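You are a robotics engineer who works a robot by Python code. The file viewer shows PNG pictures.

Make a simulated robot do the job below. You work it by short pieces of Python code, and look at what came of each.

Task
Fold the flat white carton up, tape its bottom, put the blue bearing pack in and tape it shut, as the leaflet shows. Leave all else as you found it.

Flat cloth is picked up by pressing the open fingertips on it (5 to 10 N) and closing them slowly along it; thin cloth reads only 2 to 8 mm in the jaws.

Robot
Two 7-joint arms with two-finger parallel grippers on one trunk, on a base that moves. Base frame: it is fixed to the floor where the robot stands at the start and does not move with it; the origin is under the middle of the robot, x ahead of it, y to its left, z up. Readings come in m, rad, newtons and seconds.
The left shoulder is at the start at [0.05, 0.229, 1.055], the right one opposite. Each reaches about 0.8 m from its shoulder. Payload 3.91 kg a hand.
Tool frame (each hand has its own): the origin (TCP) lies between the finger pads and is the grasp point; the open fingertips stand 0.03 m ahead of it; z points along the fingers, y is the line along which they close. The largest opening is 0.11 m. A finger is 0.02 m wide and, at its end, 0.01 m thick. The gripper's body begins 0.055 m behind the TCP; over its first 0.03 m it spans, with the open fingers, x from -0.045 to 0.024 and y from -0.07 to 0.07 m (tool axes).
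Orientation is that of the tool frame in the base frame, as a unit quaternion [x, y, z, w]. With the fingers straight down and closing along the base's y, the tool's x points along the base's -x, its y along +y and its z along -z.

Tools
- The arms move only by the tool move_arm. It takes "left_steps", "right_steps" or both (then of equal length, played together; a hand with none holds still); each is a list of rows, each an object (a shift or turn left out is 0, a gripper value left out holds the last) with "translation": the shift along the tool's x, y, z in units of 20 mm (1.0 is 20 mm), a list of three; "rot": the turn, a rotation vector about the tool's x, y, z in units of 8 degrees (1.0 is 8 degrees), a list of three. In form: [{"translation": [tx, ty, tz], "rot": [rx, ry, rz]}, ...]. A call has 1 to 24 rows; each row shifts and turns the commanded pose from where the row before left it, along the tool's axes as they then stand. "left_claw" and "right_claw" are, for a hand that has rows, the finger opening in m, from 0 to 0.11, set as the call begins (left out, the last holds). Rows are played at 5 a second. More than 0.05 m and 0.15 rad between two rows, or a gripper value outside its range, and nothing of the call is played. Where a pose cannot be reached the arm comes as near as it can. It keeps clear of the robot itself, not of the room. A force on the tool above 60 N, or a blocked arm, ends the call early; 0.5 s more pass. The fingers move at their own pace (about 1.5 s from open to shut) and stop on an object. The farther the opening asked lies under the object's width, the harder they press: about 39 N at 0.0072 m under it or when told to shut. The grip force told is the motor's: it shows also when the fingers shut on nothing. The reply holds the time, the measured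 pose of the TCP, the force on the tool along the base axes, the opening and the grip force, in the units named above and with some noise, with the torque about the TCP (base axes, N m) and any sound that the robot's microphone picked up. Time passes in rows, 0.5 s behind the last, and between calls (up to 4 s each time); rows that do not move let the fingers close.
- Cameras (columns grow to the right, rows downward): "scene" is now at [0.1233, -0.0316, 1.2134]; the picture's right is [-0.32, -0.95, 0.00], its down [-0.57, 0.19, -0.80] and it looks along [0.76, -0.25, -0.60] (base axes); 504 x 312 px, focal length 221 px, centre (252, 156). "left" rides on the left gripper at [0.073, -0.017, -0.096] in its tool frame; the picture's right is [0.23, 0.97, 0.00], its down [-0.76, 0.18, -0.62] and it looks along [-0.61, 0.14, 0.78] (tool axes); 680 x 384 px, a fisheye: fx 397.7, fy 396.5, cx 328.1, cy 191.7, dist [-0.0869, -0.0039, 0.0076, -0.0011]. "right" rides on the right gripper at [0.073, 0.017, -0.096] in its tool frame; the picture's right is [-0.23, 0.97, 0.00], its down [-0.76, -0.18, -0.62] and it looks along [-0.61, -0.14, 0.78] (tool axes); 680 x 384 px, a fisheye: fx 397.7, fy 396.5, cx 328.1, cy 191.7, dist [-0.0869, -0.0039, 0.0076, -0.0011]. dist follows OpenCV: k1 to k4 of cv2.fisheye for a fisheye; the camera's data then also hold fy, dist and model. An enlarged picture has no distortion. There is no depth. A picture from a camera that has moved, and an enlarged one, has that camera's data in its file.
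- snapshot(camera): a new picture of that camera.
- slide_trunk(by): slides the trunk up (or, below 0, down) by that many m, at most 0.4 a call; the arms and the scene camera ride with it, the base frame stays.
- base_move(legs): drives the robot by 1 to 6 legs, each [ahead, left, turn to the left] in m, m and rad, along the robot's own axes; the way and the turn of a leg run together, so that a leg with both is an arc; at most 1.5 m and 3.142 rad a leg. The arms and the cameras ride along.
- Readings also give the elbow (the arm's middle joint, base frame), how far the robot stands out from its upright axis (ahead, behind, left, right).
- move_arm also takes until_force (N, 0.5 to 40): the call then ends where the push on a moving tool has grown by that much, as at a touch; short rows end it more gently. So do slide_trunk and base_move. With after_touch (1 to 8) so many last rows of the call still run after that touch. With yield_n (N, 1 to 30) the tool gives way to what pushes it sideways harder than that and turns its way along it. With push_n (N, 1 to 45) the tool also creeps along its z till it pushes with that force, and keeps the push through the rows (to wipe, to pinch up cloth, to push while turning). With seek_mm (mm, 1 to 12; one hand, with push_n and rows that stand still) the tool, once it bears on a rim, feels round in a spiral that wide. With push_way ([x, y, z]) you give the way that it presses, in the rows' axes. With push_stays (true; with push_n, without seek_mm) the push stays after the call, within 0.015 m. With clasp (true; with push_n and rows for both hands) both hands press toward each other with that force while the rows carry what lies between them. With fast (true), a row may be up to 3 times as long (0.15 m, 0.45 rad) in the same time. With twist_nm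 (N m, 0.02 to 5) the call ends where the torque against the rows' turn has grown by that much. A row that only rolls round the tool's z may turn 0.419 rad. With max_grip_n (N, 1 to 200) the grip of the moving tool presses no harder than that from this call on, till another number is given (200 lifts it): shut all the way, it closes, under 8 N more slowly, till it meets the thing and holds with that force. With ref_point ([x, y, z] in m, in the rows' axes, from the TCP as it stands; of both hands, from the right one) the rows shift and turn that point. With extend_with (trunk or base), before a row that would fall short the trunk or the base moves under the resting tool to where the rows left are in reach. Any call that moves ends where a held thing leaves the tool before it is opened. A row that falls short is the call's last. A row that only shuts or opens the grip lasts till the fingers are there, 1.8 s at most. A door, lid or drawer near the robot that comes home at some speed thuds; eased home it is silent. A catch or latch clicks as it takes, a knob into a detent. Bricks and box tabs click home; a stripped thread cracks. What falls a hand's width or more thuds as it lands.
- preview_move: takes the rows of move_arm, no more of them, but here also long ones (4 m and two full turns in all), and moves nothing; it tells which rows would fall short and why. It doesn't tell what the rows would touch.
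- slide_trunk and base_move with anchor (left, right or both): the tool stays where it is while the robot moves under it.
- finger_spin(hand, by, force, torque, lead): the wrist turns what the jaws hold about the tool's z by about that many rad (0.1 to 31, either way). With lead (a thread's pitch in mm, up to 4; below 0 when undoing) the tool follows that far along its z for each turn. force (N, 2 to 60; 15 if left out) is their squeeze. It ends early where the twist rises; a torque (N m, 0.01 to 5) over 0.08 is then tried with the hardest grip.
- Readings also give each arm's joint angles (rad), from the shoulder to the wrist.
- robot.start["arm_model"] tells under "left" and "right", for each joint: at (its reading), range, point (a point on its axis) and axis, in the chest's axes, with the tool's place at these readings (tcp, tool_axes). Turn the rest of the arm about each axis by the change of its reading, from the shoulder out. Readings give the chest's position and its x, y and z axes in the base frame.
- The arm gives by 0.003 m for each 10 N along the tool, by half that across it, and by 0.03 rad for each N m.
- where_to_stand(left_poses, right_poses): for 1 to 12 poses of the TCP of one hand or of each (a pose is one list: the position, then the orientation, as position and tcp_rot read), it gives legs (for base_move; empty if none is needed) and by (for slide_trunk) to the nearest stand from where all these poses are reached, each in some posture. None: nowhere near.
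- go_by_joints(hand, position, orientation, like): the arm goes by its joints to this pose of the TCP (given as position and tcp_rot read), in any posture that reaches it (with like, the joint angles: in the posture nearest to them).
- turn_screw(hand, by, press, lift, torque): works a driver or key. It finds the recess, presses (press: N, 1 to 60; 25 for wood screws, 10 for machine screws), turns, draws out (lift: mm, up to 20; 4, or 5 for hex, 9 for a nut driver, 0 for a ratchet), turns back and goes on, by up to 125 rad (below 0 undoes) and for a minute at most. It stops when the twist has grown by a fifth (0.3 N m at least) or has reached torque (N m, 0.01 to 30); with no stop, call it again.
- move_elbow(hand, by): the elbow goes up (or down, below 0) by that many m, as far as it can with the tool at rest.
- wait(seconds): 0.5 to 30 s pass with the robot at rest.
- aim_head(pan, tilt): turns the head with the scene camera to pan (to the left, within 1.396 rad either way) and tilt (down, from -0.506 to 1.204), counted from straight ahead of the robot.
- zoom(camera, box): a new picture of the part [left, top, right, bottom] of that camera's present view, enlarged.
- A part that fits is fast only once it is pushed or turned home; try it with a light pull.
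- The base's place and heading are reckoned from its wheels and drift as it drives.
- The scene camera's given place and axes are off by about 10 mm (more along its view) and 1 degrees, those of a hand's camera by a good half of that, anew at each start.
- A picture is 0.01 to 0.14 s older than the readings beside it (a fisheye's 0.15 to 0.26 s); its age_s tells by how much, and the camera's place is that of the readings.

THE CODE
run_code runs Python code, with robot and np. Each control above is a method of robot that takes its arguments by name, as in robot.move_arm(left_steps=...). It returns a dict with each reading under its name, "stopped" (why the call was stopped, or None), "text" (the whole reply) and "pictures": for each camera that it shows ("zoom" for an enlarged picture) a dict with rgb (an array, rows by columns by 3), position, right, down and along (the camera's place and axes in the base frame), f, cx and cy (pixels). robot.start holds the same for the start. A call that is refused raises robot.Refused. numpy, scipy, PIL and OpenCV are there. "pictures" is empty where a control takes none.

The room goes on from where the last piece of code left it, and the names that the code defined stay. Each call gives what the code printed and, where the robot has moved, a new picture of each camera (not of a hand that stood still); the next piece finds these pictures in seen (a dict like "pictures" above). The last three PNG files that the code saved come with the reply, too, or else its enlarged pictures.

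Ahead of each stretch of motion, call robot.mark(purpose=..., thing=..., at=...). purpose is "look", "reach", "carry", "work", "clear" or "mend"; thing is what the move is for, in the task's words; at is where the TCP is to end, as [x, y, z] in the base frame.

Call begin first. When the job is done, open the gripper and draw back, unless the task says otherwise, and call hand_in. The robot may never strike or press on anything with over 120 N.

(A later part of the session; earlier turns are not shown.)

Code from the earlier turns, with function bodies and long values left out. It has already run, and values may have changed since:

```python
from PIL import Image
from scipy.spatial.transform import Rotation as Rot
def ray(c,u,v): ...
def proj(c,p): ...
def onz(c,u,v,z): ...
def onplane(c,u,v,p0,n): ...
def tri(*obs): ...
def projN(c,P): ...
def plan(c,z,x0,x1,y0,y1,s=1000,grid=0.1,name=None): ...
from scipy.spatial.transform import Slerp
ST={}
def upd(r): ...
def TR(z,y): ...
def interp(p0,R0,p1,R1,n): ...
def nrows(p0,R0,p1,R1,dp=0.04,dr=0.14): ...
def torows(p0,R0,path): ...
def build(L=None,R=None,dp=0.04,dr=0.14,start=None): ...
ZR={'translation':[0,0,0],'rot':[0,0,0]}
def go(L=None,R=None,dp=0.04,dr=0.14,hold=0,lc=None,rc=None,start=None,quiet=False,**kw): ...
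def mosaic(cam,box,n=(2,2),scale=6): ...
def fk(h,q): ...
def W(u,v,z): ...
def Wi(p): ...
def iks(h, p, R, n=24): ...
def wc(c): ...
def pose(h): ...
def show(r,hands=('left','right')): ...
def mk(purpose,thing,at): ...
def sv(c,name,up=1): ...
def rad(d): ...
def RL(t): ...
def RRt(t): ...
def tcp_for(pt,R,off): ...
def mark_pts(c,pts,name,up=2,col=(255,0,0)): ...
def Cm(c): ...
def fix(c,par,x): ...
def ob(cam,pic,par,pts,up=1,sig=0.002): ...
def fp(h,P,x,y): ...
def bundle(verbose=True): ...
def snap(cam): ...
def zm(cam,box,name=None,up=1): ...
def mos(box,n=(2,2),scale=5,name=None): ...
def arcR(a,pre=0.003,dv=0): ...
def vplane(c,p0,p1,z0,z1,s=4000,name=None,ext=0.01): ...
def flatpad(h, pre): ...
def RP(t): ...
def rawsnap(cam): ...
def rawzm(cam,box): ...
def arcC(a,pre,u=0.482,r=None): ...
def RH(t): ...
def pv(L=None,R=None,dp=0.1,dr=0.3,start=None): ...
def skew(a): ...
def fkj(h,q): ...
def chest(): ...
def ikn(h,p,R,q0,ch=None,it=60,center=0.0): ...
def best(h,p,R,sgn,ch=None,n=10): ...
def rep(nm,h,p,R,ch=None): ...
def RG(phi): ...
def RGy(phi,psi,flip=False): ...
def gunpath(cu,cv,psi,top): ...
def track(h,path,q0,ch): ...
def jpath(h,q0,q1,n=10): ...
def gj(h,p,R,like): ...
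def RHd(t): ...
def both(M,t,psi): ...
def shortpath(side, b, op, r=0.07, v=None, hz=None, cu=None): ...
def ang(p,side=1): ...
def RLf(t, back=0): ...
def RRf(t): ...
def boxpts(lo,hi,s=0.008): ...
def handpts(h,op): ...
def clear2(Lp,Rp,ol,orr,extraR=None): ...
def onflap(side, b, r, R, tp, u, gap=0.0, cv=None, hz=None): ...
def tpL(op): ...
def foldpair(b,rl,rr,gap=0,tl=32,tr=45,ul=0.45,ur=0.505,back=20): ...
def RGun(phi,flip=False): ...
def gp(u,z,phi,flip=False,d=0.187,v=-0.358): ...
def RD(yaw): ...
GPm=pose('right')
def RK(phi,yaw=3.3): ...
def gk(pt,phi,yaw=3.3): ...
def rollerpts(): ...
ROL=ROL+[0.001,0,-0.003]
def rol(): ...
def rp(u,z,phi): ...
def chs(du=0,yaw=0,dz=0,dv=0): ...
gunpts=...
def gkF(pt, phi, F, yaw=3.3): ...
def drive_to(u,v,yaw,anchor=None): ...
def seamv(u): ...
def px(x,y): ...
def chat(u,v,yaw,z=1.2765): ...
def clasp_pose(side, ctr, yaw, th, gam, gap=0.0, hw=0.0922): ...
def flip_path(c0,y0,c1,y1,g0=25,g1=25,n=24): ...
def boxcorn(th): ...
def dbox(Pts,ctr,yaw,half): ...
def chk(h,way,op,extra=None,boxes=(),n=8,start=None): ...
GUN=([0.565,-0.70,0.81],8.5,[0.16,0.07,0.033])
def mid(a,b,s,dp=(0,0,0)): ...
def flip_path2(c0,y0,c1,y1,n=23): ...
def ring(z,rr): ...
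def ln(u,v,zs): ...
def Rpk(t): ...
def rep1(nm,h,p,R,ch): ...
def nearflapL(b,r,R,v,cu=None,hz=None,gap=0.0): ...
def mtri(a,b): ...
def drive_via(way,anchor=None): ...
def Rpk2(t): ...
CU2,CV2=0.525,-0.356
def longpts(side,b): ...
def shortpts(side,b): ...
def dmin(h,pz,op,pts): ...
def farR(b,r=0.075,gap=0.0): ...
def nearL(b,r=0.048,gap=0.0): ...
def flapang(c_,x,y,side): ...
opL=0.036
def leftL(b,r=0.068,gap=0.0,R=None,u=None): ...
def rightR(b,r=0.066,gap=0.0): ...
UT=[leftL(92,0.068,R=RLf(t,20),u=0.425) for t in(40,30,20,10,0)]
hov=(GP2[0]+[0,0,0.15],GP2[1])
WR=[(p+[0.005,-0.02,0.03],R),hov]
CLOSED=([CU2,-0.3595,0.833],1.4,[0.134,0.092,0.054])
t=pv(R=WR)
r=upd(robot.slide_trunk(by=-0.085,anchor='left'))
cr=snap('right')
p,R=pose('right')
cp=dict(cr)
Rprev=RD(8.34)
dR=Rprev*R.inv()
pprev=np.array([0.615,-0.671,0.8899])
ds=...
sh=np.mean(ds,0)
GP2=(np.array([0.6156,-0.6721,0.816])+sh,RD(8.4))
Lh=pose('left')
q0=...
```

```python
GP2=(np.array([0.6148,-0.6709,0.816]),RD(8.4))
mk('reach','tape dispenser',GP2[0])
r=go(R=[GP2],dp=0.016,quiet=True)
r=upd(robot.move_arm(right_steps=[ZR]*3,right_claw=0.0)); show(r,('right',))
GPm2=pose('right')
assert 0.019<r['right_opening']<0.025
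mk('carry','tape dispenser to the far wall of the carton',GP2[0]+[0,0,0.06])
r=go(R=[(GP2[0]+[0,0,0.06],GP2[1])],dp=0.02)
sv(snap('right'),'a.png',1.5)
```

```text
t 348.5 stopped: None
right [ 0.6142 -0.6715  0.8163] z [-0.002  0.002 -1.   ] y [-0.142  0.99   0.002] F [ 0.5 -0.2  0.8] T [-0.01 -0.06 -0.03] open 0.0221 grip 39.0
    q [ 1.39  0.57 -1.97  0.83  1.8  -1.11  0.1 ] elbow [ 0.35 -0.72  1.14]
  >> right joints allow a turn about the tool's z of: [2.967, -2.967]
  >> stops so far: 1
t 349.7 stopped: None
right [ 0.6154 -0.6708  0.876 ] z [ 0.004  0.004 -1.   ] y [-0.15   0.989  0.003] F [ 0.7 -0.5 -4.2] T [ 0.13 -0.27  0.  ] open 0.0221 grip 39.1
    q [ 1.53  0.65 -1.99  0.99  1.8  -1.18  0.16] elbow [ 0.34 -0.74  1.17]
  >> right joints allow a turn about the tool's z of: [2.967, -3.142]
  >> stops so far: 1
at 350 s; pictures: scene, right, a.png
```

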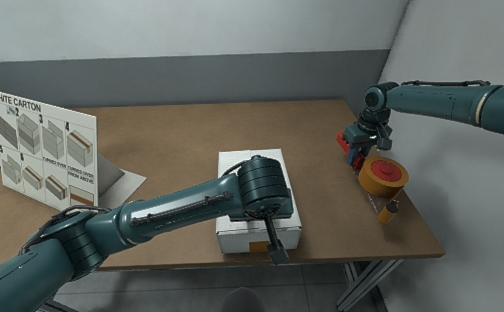

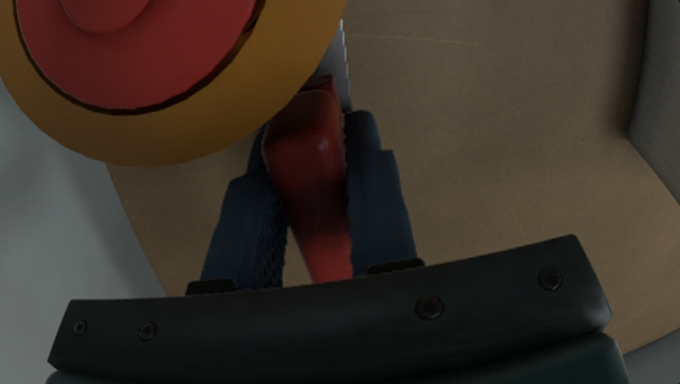

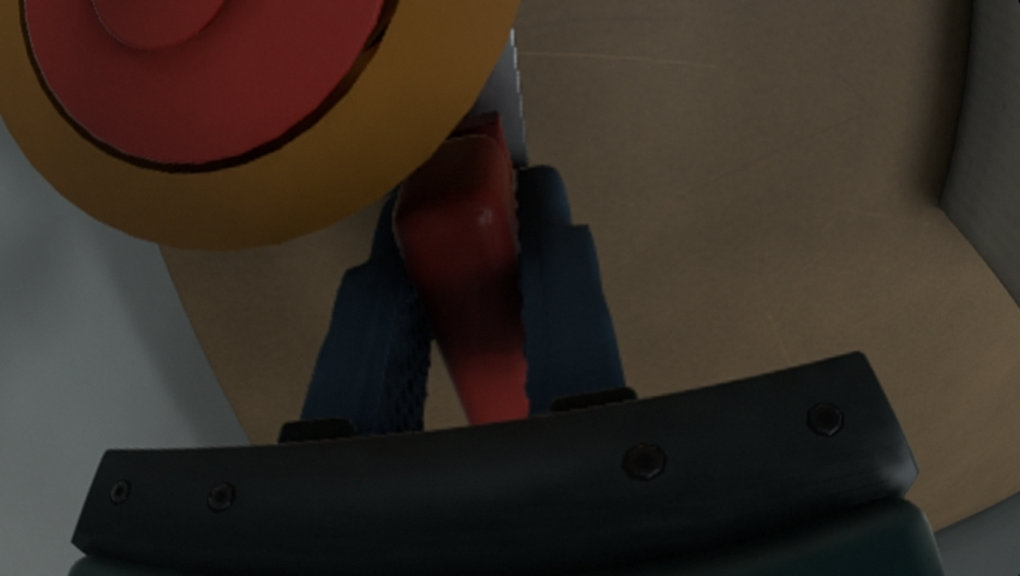

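```python
ROL0=ROL.copy(); ROL=ROL0+np.array([-0.0013,0,0])
c,Cx=chest(); yaw0=np.degrees(np.arctan2(Cx[1,0],Cx[0,0])); B1=(0.13,-0.33,21)
hovF=gk([0.685,seamv(0.66),0.93],-28,-0.4)
dRz=Rot.from_euler('z',rad(yaw0-B1[2]))
preD=(dRz.apply(hovF[0]-[B1[0],B1[1],0])+[c[0],c[1],0],dRz*hovF[1]); print(hovF[0],preD[0])
WR=[mid(pose('right'),preD,0.4,(0,0,0.02)),preD]
chk('right',WR,0.022,gunpts,[CLOSED]); print(pv(R=WR))
for s in np.linspace(0,1,6):
    Rz=Rot.from_euler('z',rad((B1[2]-yaw0)*s)); cc_=np.array([c[0]+(B1[0]-c[0])*s,c[1]+(B1[1]-c[1])*s,0])
    z=(Rz.apply(preD[0]-[c[0],c[1],0])+cc_,Rz*preD[1]); print(round(dbox(z[0]+z[1].apply(gunpts),*CLOSED),3),round(clear2(pose('left'),z,opL,0.022,gunpts),3),end=' | ')
ch=chat(*B1,1.192); print()
rep1('far wall gap','right',*gk([0.685,seamv(0.66),0.818],-28,-0.4),ch); rep1('hover','right',*hovF,ch)
rep1('top 8cm','right',*gk([0.57,seamv(0.57),0.899],11,0.5),ch)
print([round(clear2(pose('left'),gk([u,seamv(u),0.899],ph,0.5),opL,0.022,gunpts),3) for u,ph in((0.6,11),(0.57,11),(0.57,0),(0.55,0),(0.53,-10))])
```

```text
[ 0.8004 -0.3626  1.0826] [ 0.6483 -0.6054  1.0826]
right [0.159 0.06  0.412]
right [0.083 0.076 0.44 ]
every row is in reach [n=7]
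0.083 0.147 | 0.051 0.153 | 0.02 0.17 | 0.019 0.19 | 0.027 0.213 | 0.039 0.233 | 
far wall gap           r margin 0.51 q [ 0.76  0.42 -0.02  0.73  1.89 -1.49 -1.12] elbow [ 0.5  -0.57  1.  ]
hover                  r margin 0.57 q [ 0.8   0.49 -0.03  1.02  1.9  -1.43 -0.79] elbow [ 0.51 -0.58  1.02]
top 8cm                r margin 0.36 q [ 0.02  0.54  0.22  2.15  1.91 -1.16 -1.08] elbow [ 0.34 -0.67  0.93]
[np.float64(0.085), np.float64(0.06), np.float64(0.09), np.float64(0.072), np.float64(0.081)]
at 350 s; pictures: scene
```

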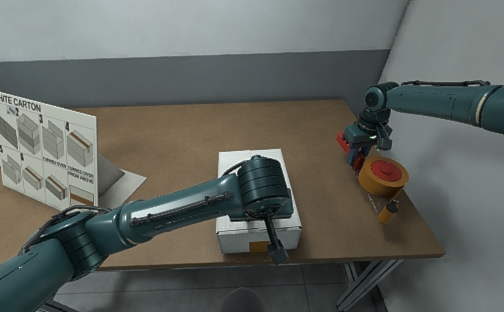

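```python
preD=(preD[0]+[0,0,0.01],preD[1])
WR=[mid(pose('right'),preD,0.4,(0,0,0.02)),preD]
mk('carry','tape dispenser to the far wall of the carton',hovF[0])
r=go(R=WR,dp=0.03,dr=0.13)
assert r['stopped'] is None
r=drive_to(*B1,anchor='left'); show(r); print(rol())
```

```text
t 353.0 stopped: None
right [ 0.6503 -0.6031  1.0921] z [ 0.354  0.935 -0.008] y [-0.824  0.316  0.471] F [ 0.3  0.6 -4.5] T [-0.09 -0.05  0.02] open 0.0221 grip 39.4
    q [ 1.04  0.83 -0.89  1.02  2.68 -1.14 -1.04] elbow [ 0.28 -0.78  1.09]
  >> right joints allow a turn about the tool's z of: [4.014, -2.094]
  >> stops so far: 1
chest [ 0.1273 -0.3295  1.1898] 20.5
t 356.4 stopped: None
left [ 0.4146 -0.3652  0.9163] z [ 0.349 -0.008 -0.937] y [ 0.011  1.    -0.004] F [ 2.7  3.3 17.3] T [ 0.23 -0.13 -0.12] open 0.0358 grip 0.1
    q [ 0.86 -0.16 -1.5   1.93  0.56 -1.92  1.44] elbow [ 0.33 -0.08  1.  ]
right [ 0.7994 -0.3661  1.0903] z [ 0.017  1.    -0.011] y [-0.881  0.02   0.472] F [-0.3 -0.8 -4.2] T [-0.07 -0.09 -0.01] open 0.0221 grip 38.9
    q [ 1.04  0.83 -0.89  1.03  2.68 -1.13 -1.03] elbow [ 0.52 -0.67  1.09]
  >> stops so far: 1
[ 0.6835 -0.36    0.938 ]
at 356 s; pictures: scene, right
```

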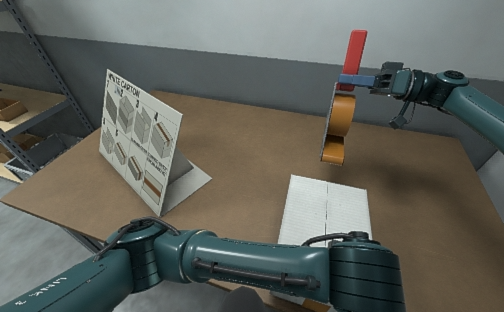

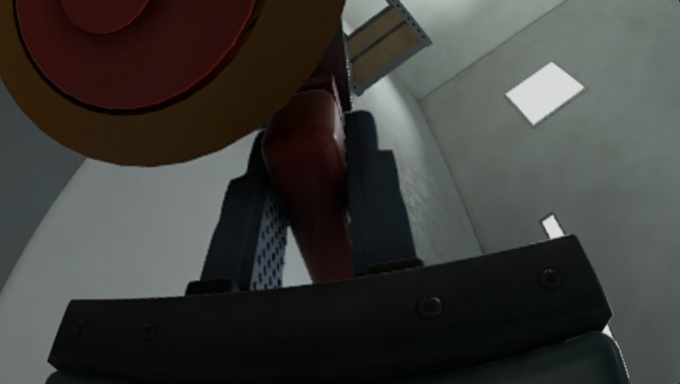

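```python
zs=zm('scene',[275,125,385,250]); mark_pts(zs,rollerpts(),'a.png',2); sv(zs,'b.png',2); print(zs['rgb'].shape)
```

```text
(312, 504, 3)
at 356 s; pictures: a.png, b.png
```

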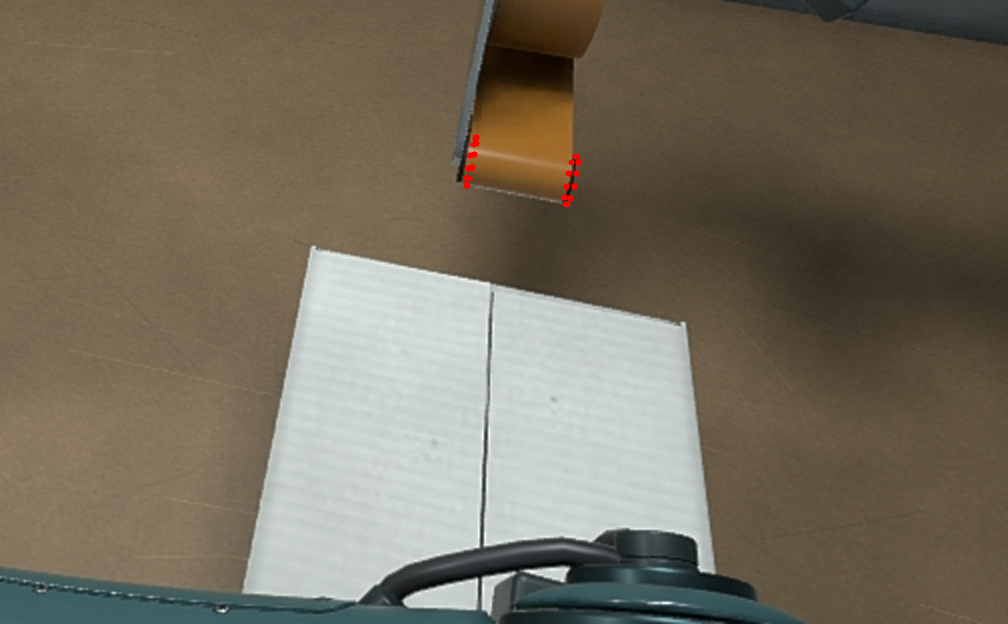

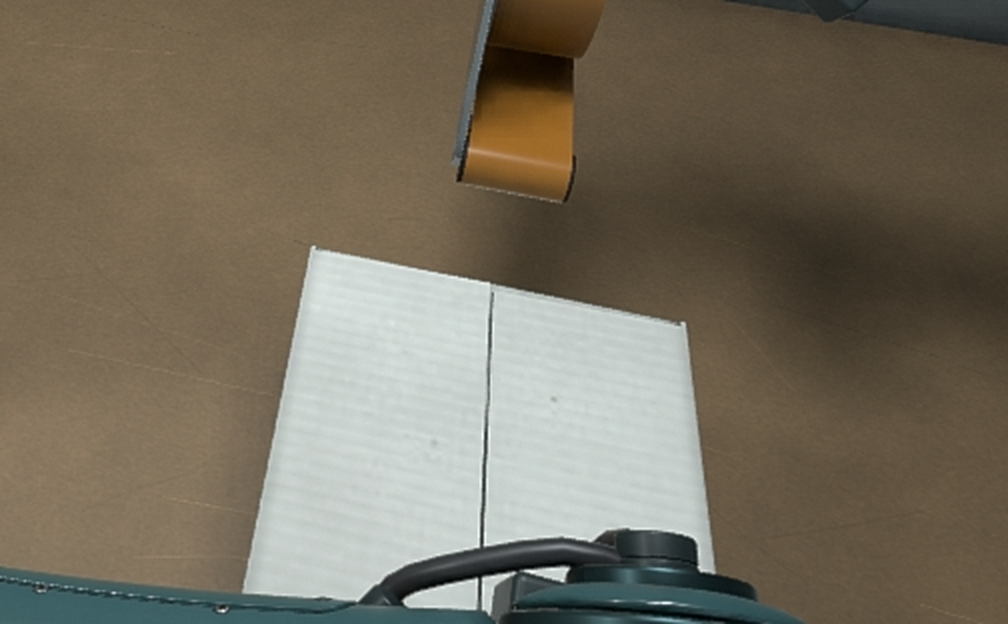

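```python
zt=0.8862
FLc=onz(zs,313/2,247/2,0.8845); FRc=onz(zs,686/2,323/2,0.8845); s2=onz(zs,492.5/2,292/2,zt); s1=onz(zs,480/2,600/2,zt)
print(FLc,FRc,s1,s2,'seam yaw',np.degrees(np.arctan2(s2[1]-s1[1],s2[0]-s1[0])),'wall yaw',np.degrees(np.arctan2((FRc-FLc)[0],-(FRc-FLc)[1])))
ROL=ROL+np.array([0,0,0.0007])
YW=np.degrees(np.arctan2((FRc-FLc)[0],-(FRc-FLc)[1])); UF=(FLc[0]+FRc[0])/2
g1=gk([UF+0.028,seamv(UF),0.90],-28,YW); g2=gk([UF+0.025,seamv(UF),0.818],-28,YW); g3=gk([UF+0.008,seamv(UF),0.818],-28,YW)
print(pv(R=[g1,g2,g3])); print((g2[0]+g2[1].apply(gunpts))[:,2].min())
```

```text
[ 0.6537 -0.267   0.8845] [ 0.6542 -0.4524  0.8845] [ 0.4809 -0.3618  0.8862] [ 0.6467 -0.3594  0.8862] seam yaw 0.8328317216651525 wall yaw 0.1757935405976568
every row is in reach [n=3]
0.7940175330106336
at 356 s; pictures: scene
```

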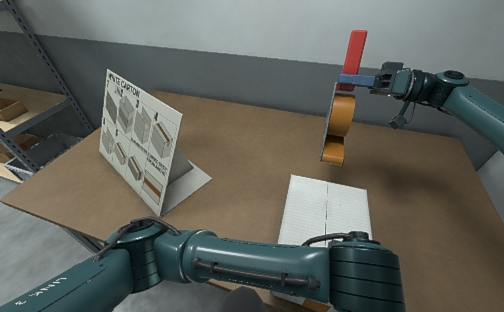

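```python
g1=gk([UF+0.03,seamv(UF),0.90],-28,YW); g2=gk([UF+0.027,seamv(UF),0.818],-28,YW)
mk('carry','tape roller to the far wall',g2[0])
r=go(R=[g1,g2],dp=0.02); print(rol())
assert r['stopped'] is None
mk('work','tack the tape on the far wall',g3[0])
r=go(R=[g3],dp=0.003,until_force=3); print(rol())
```

```text
t 358.8 stopped: None
right [ 0.7968 -0.3653  0.9713] z [-0.002  1.     0.   ] y [-0.883 -0.002  0.469] F [-0.7  0.3 -3.6] T [-0.04 -0.05 -0.01] open 0.0221 grip 38.7
    q [ 0.84  0.6  -0.6   0.72  2.44 -1.34 -1.23] elbow [ 0.51 -0.61  1.03]
  >> right joints allow a turn about the tool's z of: [4.363, -1.745]
  >> stops so far: 1
[ 0.6814 -0.359   0.8187]
t 360.5 stopped: stopped in row 6 (right hand): the force on the tool changed by as much as was asked; the commanded pose now lies on the row's line, as far along as the tool got
right [ 0.7867 -0.3649  0.9718] z [ 0.002  1.    -0.003] y [-0.887  0.003  0.462] F [ 1.7  0.6 -4.8] T [-0.06 -0.24 -0.05] open 0.0221 grip 38.9
    q [ 0.78  0.63 -0.58  0.83  2.44 -1.29 -1.22] elbow [ 0.5  -0.62  1.02]
  >> right joints allow a turn about the tool's z of: [4.363, -1.92]
  >> heard: rip
  >> stops so far: 1
  >> stopped in row 6 (right hand): the force on the tool changed by as much as was asked; the commanded pose now lies on the row's line, as far along as the tool got
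[ 0.6726 -0.3586  0.8182]
at 360 s; pictures: scene, right
```

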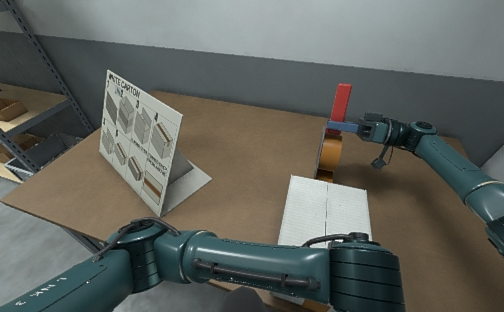

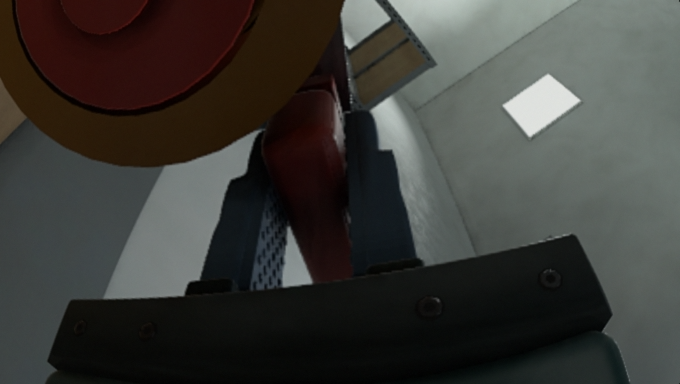

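```python
p,R=pose('right')
n_in=-np.array([np.cos(rad(YW)),np.sin(rad(YW)),0])
dz=0.874-rol()[2]
step=R.inv().apply([0,0,dz/7])/0.02
rows=[ZR]*5+[{'translation':[float(x) for x in step],'rot':[0,0,0]}]*7
mk('work','tape tail up the far wall',p+[0,0,dz])
r=upd(robot.move_arm(right_steps=rows,push_n=6.5,push_way=[float(x) for x in R.inv().apply(n_in)]))
show(r); print(rol())
zs=zm('scene',[275,125,385,250],'a.png',2)
```

```text
t 363.3 stopped: None
left [ 0.4145 -0.3652  0.9163] z [ 0.347 -0.003 -0.938] y [ 0.009  1.    -0.   ] F [ 0.8  2.4 17.7] T [ 0.22 -0.06 -0.05] open 0.0358 grip 0.1
    q [ 0.86 -0.16 -1.51  1.93  0.56 -1.92  1.44] elbow [ 0.34 -0.08  0.99]
right [ 0.7826 -0.3652  1.0266] z [-0.001  1.    -0.001] y [-0.896  0.     0.444] F [ 4.5 -1.3 -4.6] T [-0.06 -0.86 -0.04] open 0.0221 grip 39.3
    q [ 0.79  0.7  -0.55  1.01  2.42 -1.23 -1.08] elbow [ 0.49 -0.64  1.03]
  >> right joints allow a turn about the tool's z of: [4.189, -2.094]
  >> heard: rip, snap, rip
  >> stops so far: 1
[ 0.6715 -0.3589  0.8708]
at 363 s; pictures: scene, right, a.png
```

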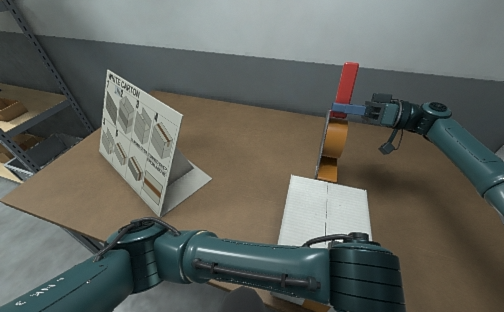

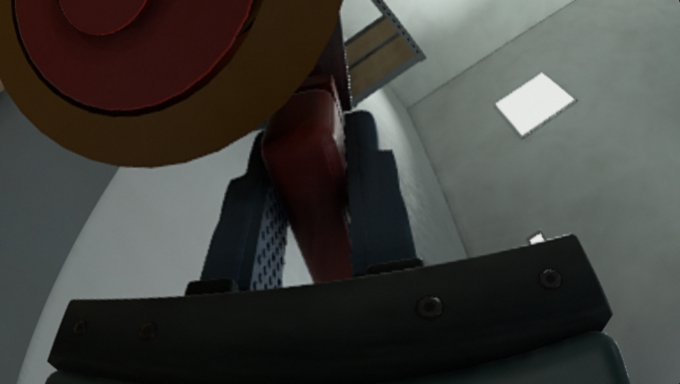

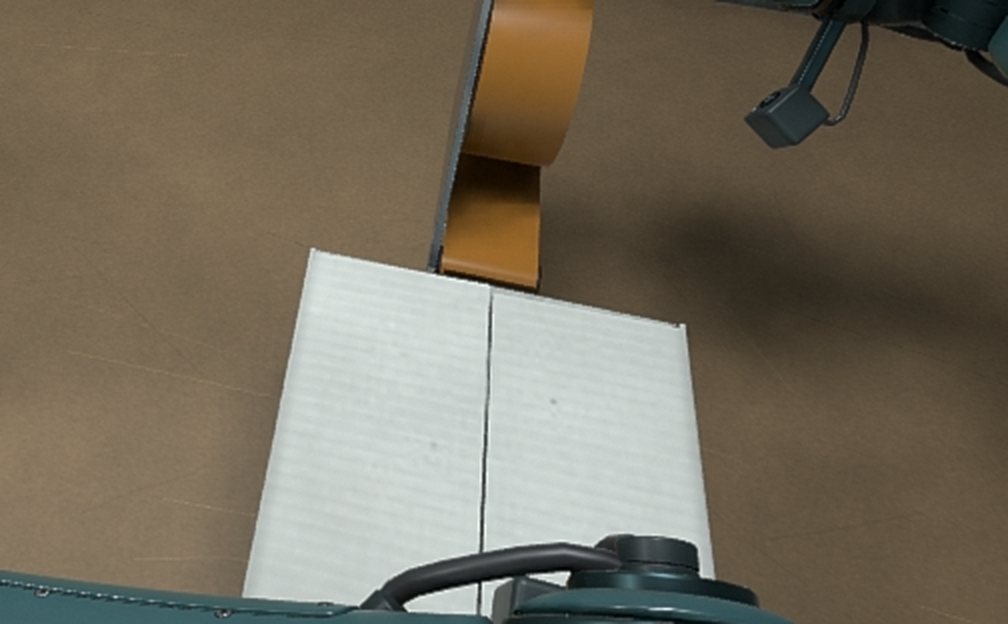

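```python
tp_=[np.array([0.659,v,z]) for v in(-0.383,-0.335) for z in(0.82,0.84,0.86,0.88)]
for nm,box in(('a.png',[0,0,680,2]),('b.png',[0,-300,680,-100])):
    try:
        zz=zm('right',box); print(zz['f'],[proj(zz,q).round(0).tolist() for q in tp_])
        Image.fromarray(zz['rgb']).resize((952,952),Image.LANCZOS).point(lambda x:min(255,x*2)).save(nm)
    except Exception as e: print(box,e)
```

```text
185.7 [[451.0, 1238.0], [427.0, 1437.0], [380.0, 1831.0], [243.0, 2978.0], [4970.0, 27690.0], [-234.0, -3975.0], [174.0, -1490.0], [296.0, -746.0]]
[0, -300, 680, -100] -300.0 is not a number from 0 to 384
at 363 s; pictures: a.png
```

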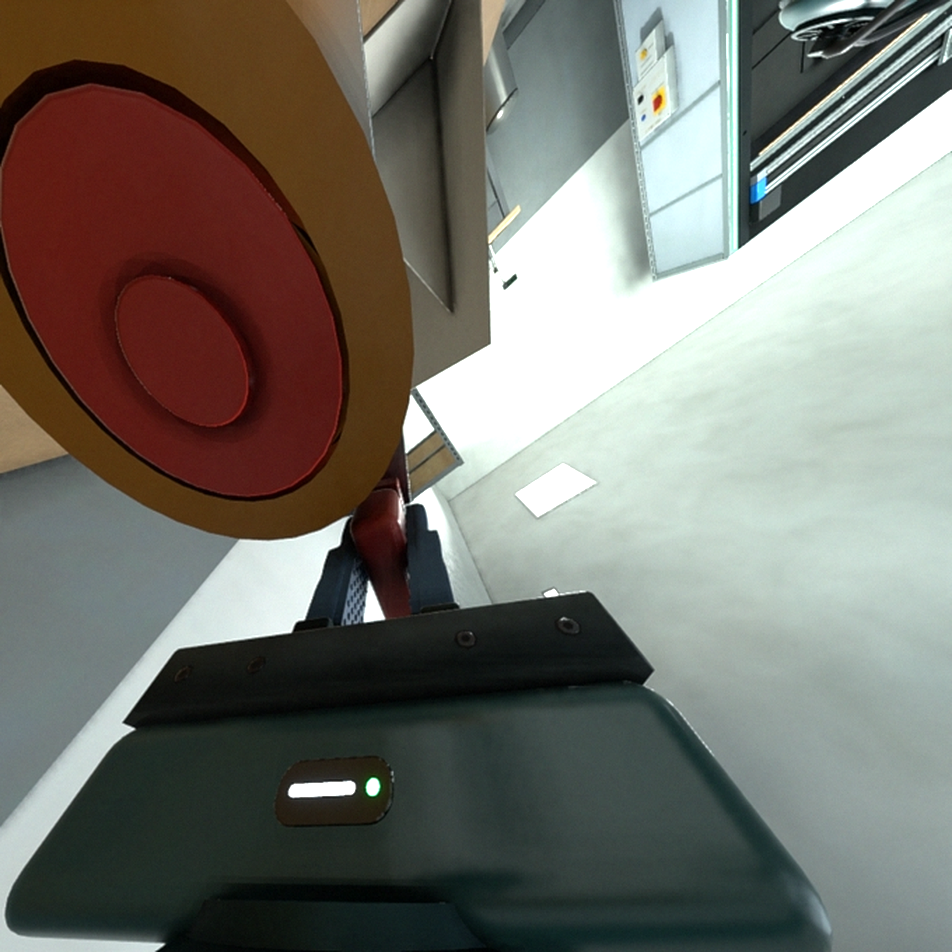

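```python
def rollz(z1,n,pre=3,F=6.5):
    p,R=pose('right'); dz=z1-rol()[2]; step=R.inv().apply([0,0,dz/n])/0.02
    rows=[ZR]*pre+[{'translation':[float(x) for x in step],'rot':[0,0,0]}]*n
    r=upd(robot.move_arm(right_steps=rows,push_n=F,push_way=[float(x) for x in R.inv().apply(n_in)])); show(r,('right',)); print(rol()); return r
mk('mend','tape tail on the far wall',pose('right')[0]+[0,0,-0.033])
r=rollz(0.838,6)
```

```text
t 365.6 stopped: None
right [ 0.7811 -0.3655  0.9951] z [0.    1.    0.002] y [-0.899 -0.001  0.439] F [ 7.1  0.1 -3.3] T [-0.04 -1.04 -0.13] open 0.0221 grip 38.8
    q [ 0.76  0.67 -0.53  0.94  2.41 -1.25 -1.16] elbow [ 0.49 -0.63  1.02]
  >> right joints allow a turn about the tool's z of: [4.189, -1.92]
  >> heard: rip
  >> stops so far: 1
[ 0.6711 -0.3586  0.8386]
at 366 s; pictures: scene, right
```

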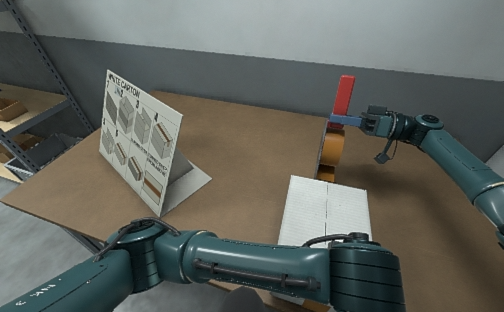

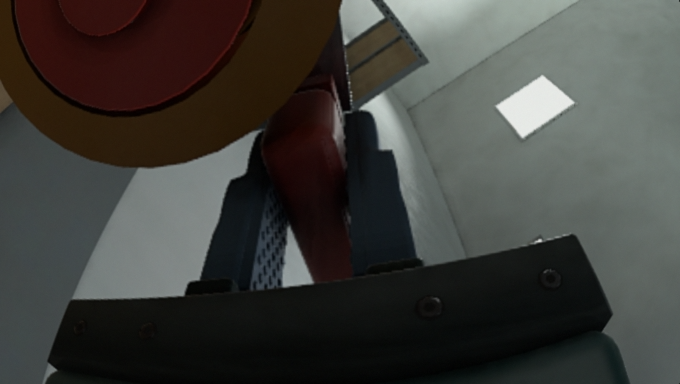

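```python
r=rollz(0.823,3,pre=0)
```

```text
t 366.5 stopped: None
right [ 0.7807 -0.3662  0.9807] z [0.002 1.    0.002] y [-0.9    0.001  0.437] F [ 7.3 -0.1 -4.3] T [-0.04 -1.07 -0.09] open 0.0221 grip 39.5
    q [ 0.75  0.65 -0.53  0.9   2.41 -1.27 -1.2 ] elbow [ 0.49 -0.63  1.02]
  >> right joints allow a turn about the tool's z of: [4.363, -1.92]
  >> heard: snap, rip
  >> stops so far: 1
[ 0.671  -0.3592  0.824 ]
at 367 s; pictures: scene, right
```

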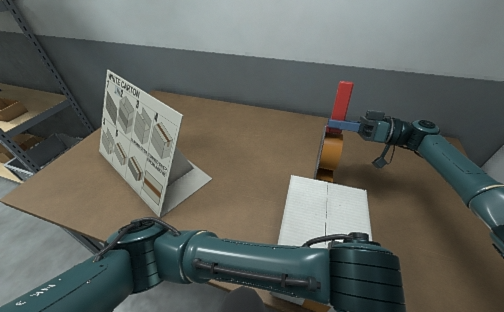

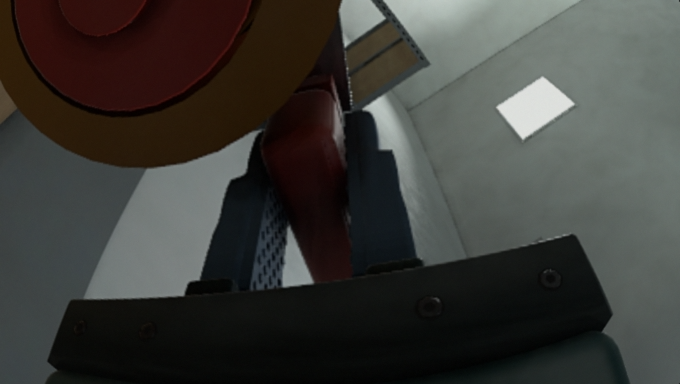

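```python
mk('work','tape tail up the far wall',pose('right')[0]+[0,0,0.05])
r=rollz(0.841,4,pre=0,F=7)
r=rollz(0.876,6,pre=0,F=7.5)
```

```text
t 367.8 stopped: None
right [ 0.7801 -0.3649  0.9969] z [0.    1.    0.002] y [-0.899 -0.001  0.439] F [ 5.5  0.8 -5.2] T [-0.02 -1.06 -0.15] open 0.0221 grip 38.9
    q [ 0.75  0.66 -0.52  0.95  2.4  -1.25 -1.16] elbow [ 0.49 -0.64  1.02]
  >> right joints allow a turn about the tool's z of: [4.189, -1.92]
  >> heard: snap, rip
  >> stops so far: 1
[ 0.6701 -0.358   0.8404]
t 369.4 stopped: None
right [ 0.7801 -0.3664  1.0309] z [0.001 1.    0.001] y [-0.9    0.001  0.436] F [ 5.8 -0.6 -5.5] T [-0.08 -1.12 -0.1 ] open 0.0221 grip 38.6
    q [ 0.77  0.7  -0.5   1.04  2.39 -1.22 -1.06] elbow [ 0.49 -0.64  1.03]
  >> right joints allow a turn about the tool's z of: [4.189, -2.094]
  >> heard: rip
  >> stops so far: 1
[ 0.6705 -0.3597  0.8741]
at 369 s; pictures: scene, right
```

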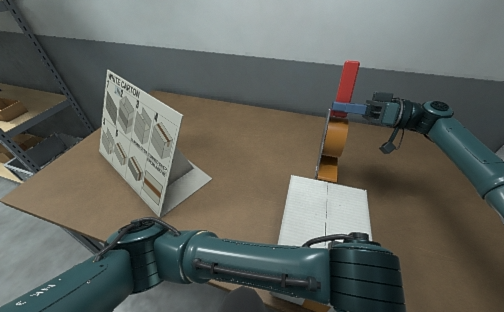

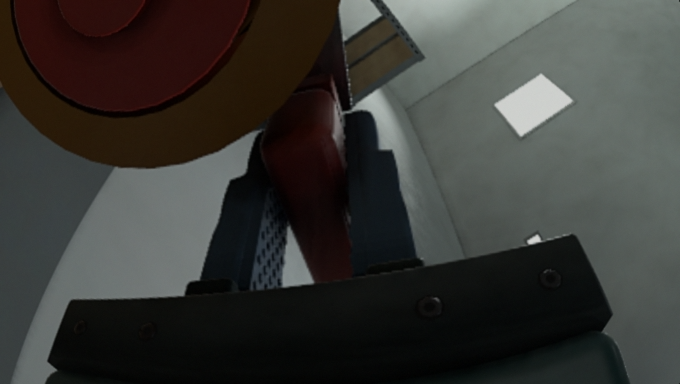

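```python
r0=rol(); st={'right':gkF(r0,-27.7,[6.5,0,0],YW)}
cc=np.array([r0[0]-0.0163,0.8824]); rr=0.0163; vs=seamv(0.655)
P=[gkF([r0[0],vs,0.8824],-25,[7,0,0],YW)]
for a,ph in[(22,-19),(45,-12),(68,-5),(90,2)]:
    n=np.array([np.cos(rad(a)),0,np.sin(rad(a))])
    P.append(gkF([cc[0]+rr*n[0],vs,cc[1]+rr*n[2]],ph,(7+2*a/90)*n,YW+0.6*a/90))
P.append(gkF([0.635,seamv(0.635),0.8985],6,[0,0,9],0.8))
print(pv(R=P,start=st))
mk('work','tape over the far edge onto the seam',P[-1][0])
r=go(R=P,start=st,dp=0.012,dr=0.05); print(rol())
zs=zm('scene',[275,125,385,250],'a.png',2)
```

```text
every row is in reach [n=6]
t 373.2 stopped: None
right [ 0.646  -0.3652  1.0888] z [-0.018  1.     0.   ] y [-0.995 -0.018 -0.097] F [-0.8 -0.3 -4.2] T [ 0.    0.09 -0.04] open 0.0221 grip 39.1
    q [ 0.32  0.94 -0.24  1.81  2.38 -0.91 -1.34] elbow [ 0.41 -0.73  1.02]
  >> right joints allow a turn about the tool's z of: [4.712, -1.92]
  >> heard: rip
  >> stops so far: 1
[ 0.6342 -0.3588  0.8978]
at 373 s; pictures: scene, right, a.png
```

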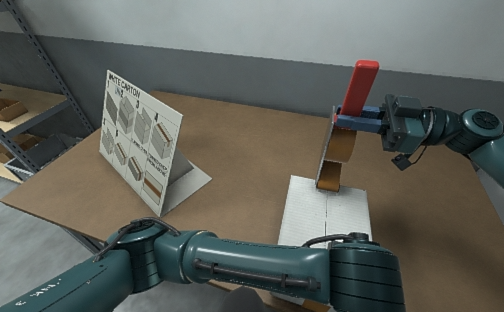

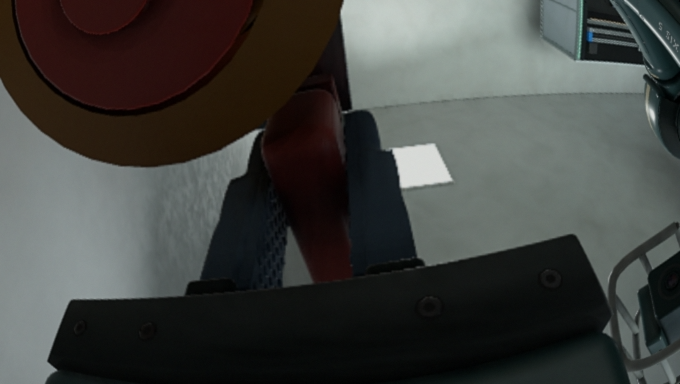

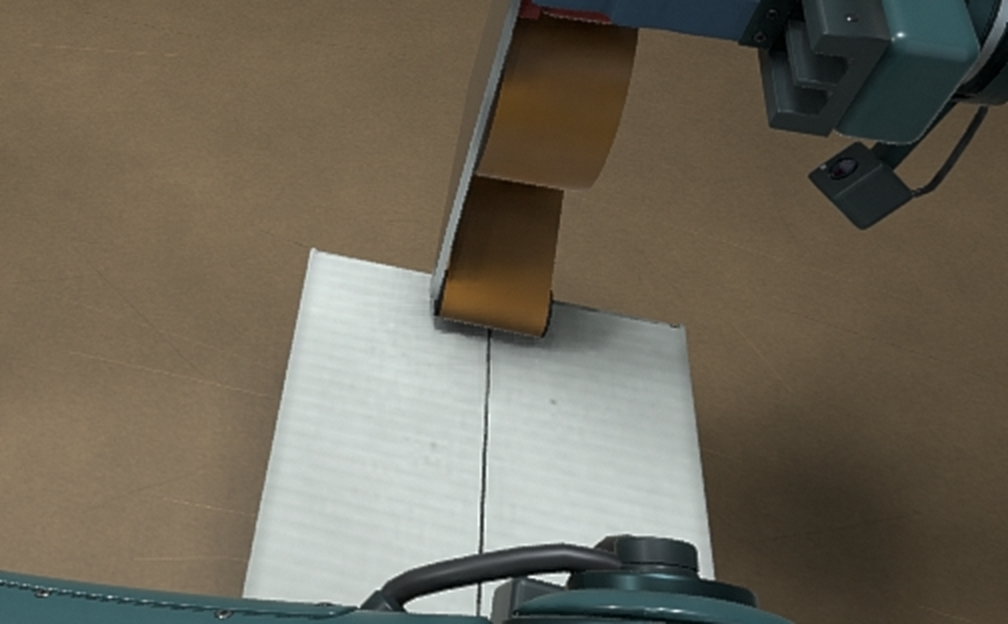

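```python
def rollu(u1,n,pre=3,F=9):
    p,R=pose('right'); r0=rol(); d=np.array([u1-r0[0],seamv(u1)-r0[1],0]); step=R.inv().apply(d/n)/0.02
    rows=[ZR]*pre+[{'translation':[float(x) for x in step],'rot':[0,0,0]}]*n
    r=upd(robot.move_arm(right_steps=rows,push_n=F,push_way=[float(x) for x in R.inv().apply([0,0,-1])])); show(r,('right',)); print(rol()); return r
mk('mend','press the tape at the far edge',pose('right')[0]+[0.025,0,-0.002])
r=rollu(0.659,4,pre=3)
zs=zm('scene',[275,125,385,250],'a.png',2)
```

```text
t 375.0 stopped: None
right [ 0.6694 -0.3659  1.0875] z [-0.019  1.     0.009] y [-0.996 -0.018 -0.088] F [-1.1 -0.2  5.8] T [0.05 0.43 0.  ] open 0.0221 grip 39.0
    q [ 0.41  0.89 -0.27  1.7   2.37 -0.98 -1.34] elbow [ 0.43 -0.72  1.02]
  >> right joints allow a turn about the tool's z of: [4.712, -1.92]
  >> stops so far: 1
[ 0.6557 -0.3579  0.8967]
at 375 s; pictures: scene, right, a.png
```

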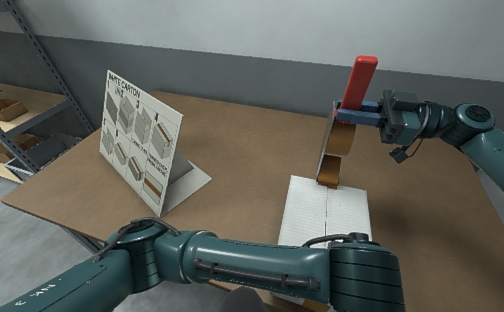

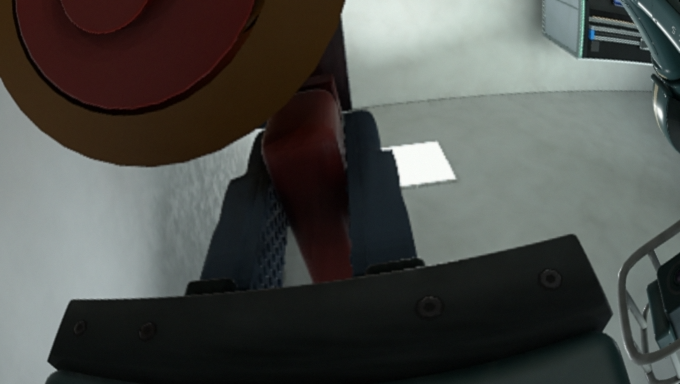

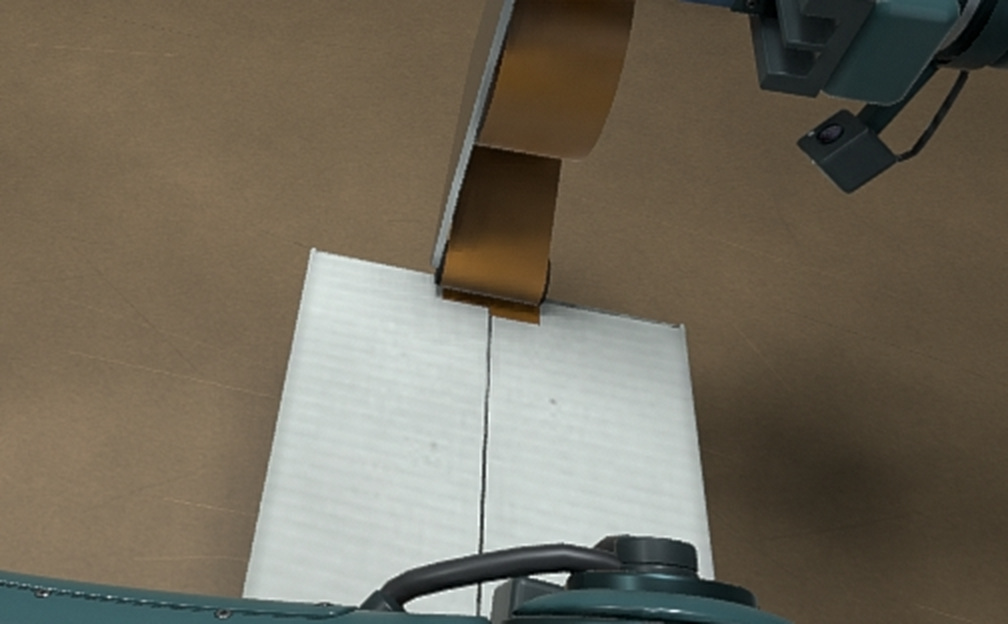

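```python
p,R=pose('right'); e=(p+[0.56-rol()[0],0,0],R); print(clear2(pose('left'),e,opL,0.022,gunpts),pv(R=[e]))
mk('work','tape along the top seam',e[0])
r=rollu(0.56,11,pre=0)
zs=zm('scene',[275,125,385,250],'a.png',2)
```

```text
0.0680719358135686 every row is in reach [n=1]
t 377.7 stopped: None
right [ 0.5743 -0.3686  1.0874] z [-0.016  1.     0.005] y [-0.994 -0.015 -0.105] F [0.7 0.2 5.7] T [-0.01 -0.01 -0.01] open 0.0221 grip 38.7
    q [ 0.01  0.99 -0.04  2.09  2.37 -0.79 -1.33] elbow [ 0.37 -0.76  1.02]
  >> right joints allow a turn about the tool's z of: [4.712, -1.92]
  >> heard: rip, rip
  >> stops so far: 1
[ 0.5639 -0.3613  0.8964]
at 378 s; pictures: scene, right, a.png
```

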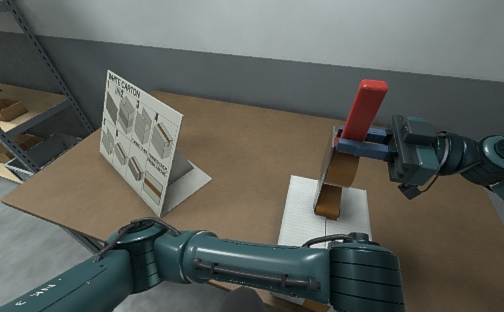

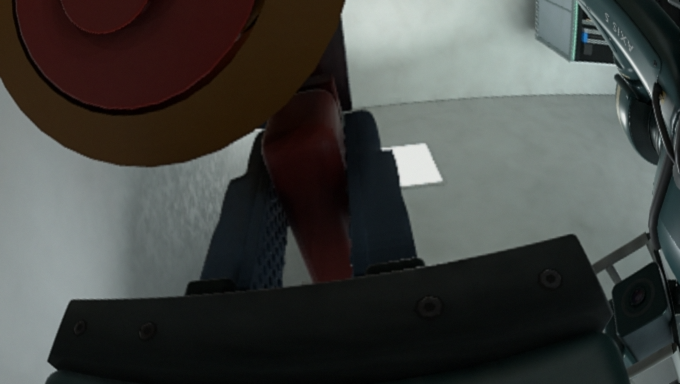

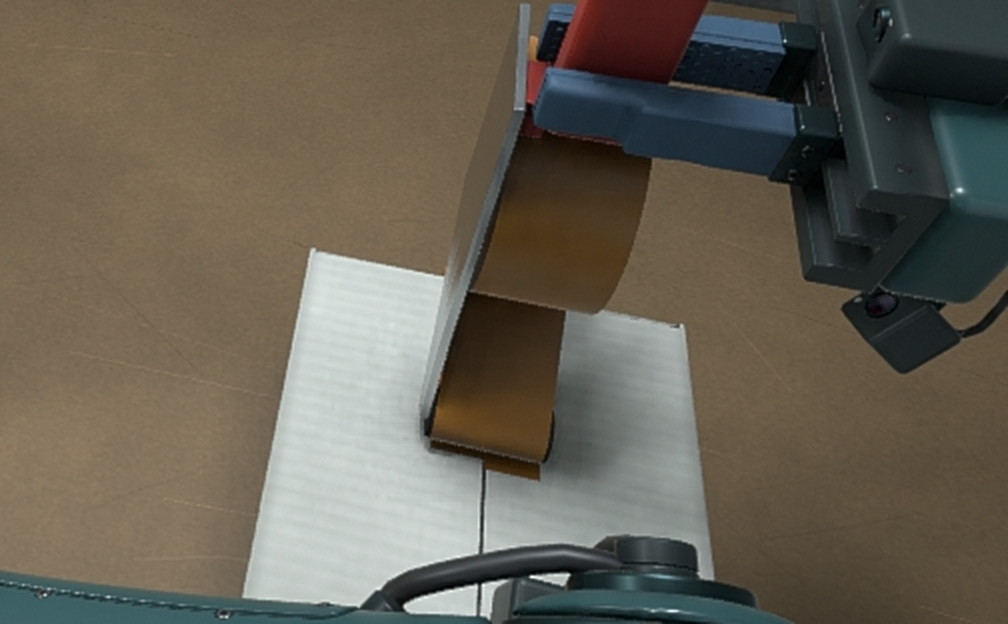

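```python
Rl2=RLf(40,10); tipL=np.array([0.53,-0.288,0.8855])
pressL=(tipL+[0,0,0.006]-Rl2.apply([0,0,0.0295]),Rl2); hovL=(pressL[0]+[0,0,0.01],Rl2)
p,R=pose('left')
WL=[(p+[0,0,0.025],R),(np.array([0.44,-0.29,0.94]),Slerp([0,1],Rot.concatenate([R,Rl2]))(0.6)),hovL]
cur=(p,R)
for w in WL:
    print([round(float(clear2(z,pose('right'),opL,0.022,gunpts)),3) for z in interp(*cur,*w,4)],[round(float(dbox(z[0]+z[1].apply(handpts('left',0.02)),*CLOSED)),3) for z in interp(*cur,*w,4)]); cur=w
t=pv(L=WL); print(t); assert t.startswith('every')
mk('reach','left edge of the carton, to steady it',pressL[0])
r=go(L=WL[:1],dp=0.013,quiet=True)
r=go(L=WL[1:],dp=0.025,dr=0.12,lc=0.0)
print(Wi(r['right_ft_force']))
zs=zm('scene',[255,135,395,290],'a.png',2)
```

```text
[0.068, 0.066, 0.064, 0.063] [0.004, 0.011, 0.017, 0.023]
[0.075, 0.075, 0.071, 0.078] [0.021, 0.019, 0.018, 0.017]
[0.064, 0.047, 0.037, 0.026] [0.013, 0.008, 0.005, 0.001]
every row is in reach [n=4]
t 380.5 stopped: None
left [ 0.5259 -0.2683  0.9246] z [ 0.137 -0.64  -0.756] y [ 0.117  0.769 -0.629] F [-0.5 -0.5  0.5] T [ 0.    0.03 -0.02] open 0.0001 grip 0.0
    q [ 0.83  0.29 -1.07  1.73  1.26 -1.25  0.72] elbow [0.29 0.05 0.99]
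  >> left joints allow a turn about the tool's z of: [3.665, -2.443]
  >> stops so far: 1
[0.2083 0.6757 6.7   ]
at 380 s; pictures: scene, left, a.png
```

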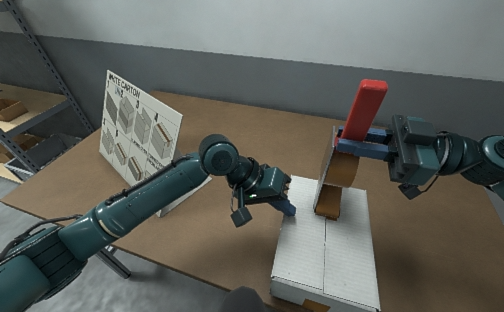

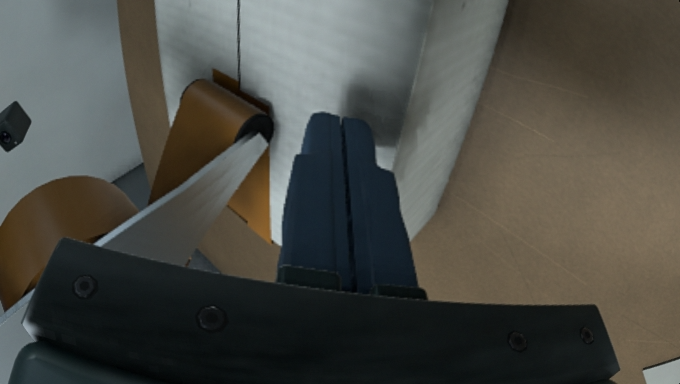

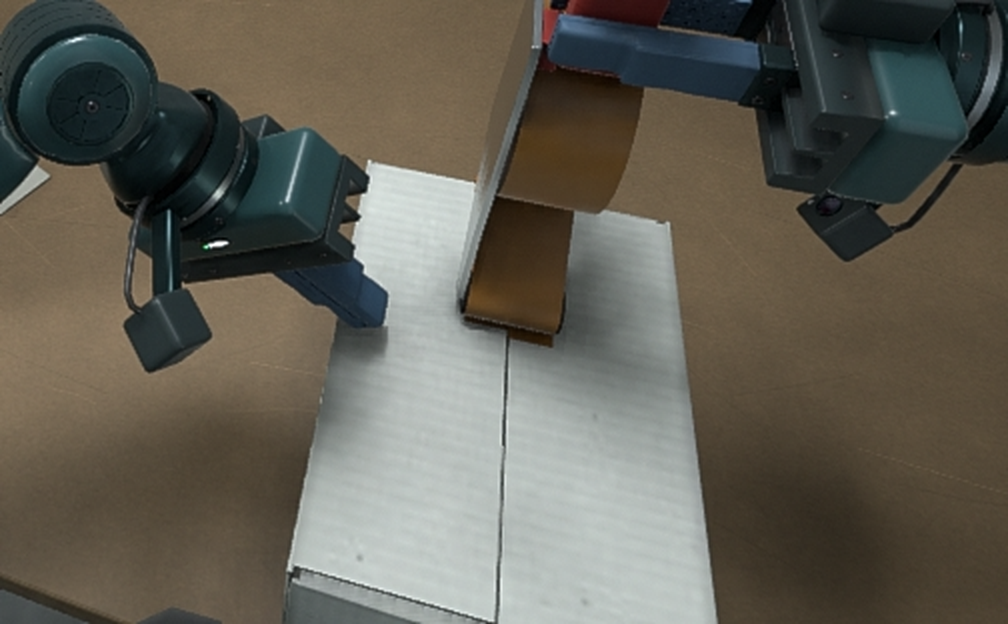

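```python
mk('work','tape along the top seam',pose('right')[0])
r=drive_to(-0.05,-0.332,0,anchor='both'); show(r); print(rol())
zs=zm('scene',[190,130,330,270],'a.png',2)
```

```text
chest [-0.0527 -0.3319  1.1929] 0.5
t 384.7 stopped: None
left [ 0.5243 -0.2644  0.925 ] z [ 0.137 -0.639 -0.757] y [ 0.11   0.769 -0.63 ] F [0.6 0.1 0.4] T [ 0.    0.01 -0.01] open 0.0001 grip 0.1
    q [ 0.94  0.4  -0.85  1.25  1.39 -1.24  0.46] elbow [0.24 0.01 1.03]
right [ 0.5746 -0.3634  1.0868] z [-0.026  1.     0.   ] y [-0.995 -0.026 -0.093] F [0.3 0.5 3.4] T [-0.05  0.15  0.01] open 0.0221 grip 38.9
    q [ 1.12  0.19 -0.6   0.68  2.17 -1.38 -1.56] elbow [ 0.28 -0.6   1.07]
  >> stops so far: 1
[ 0.562  -0.3571  0.8959]
at 385 s; pictures: scene, right, left, a.png
```

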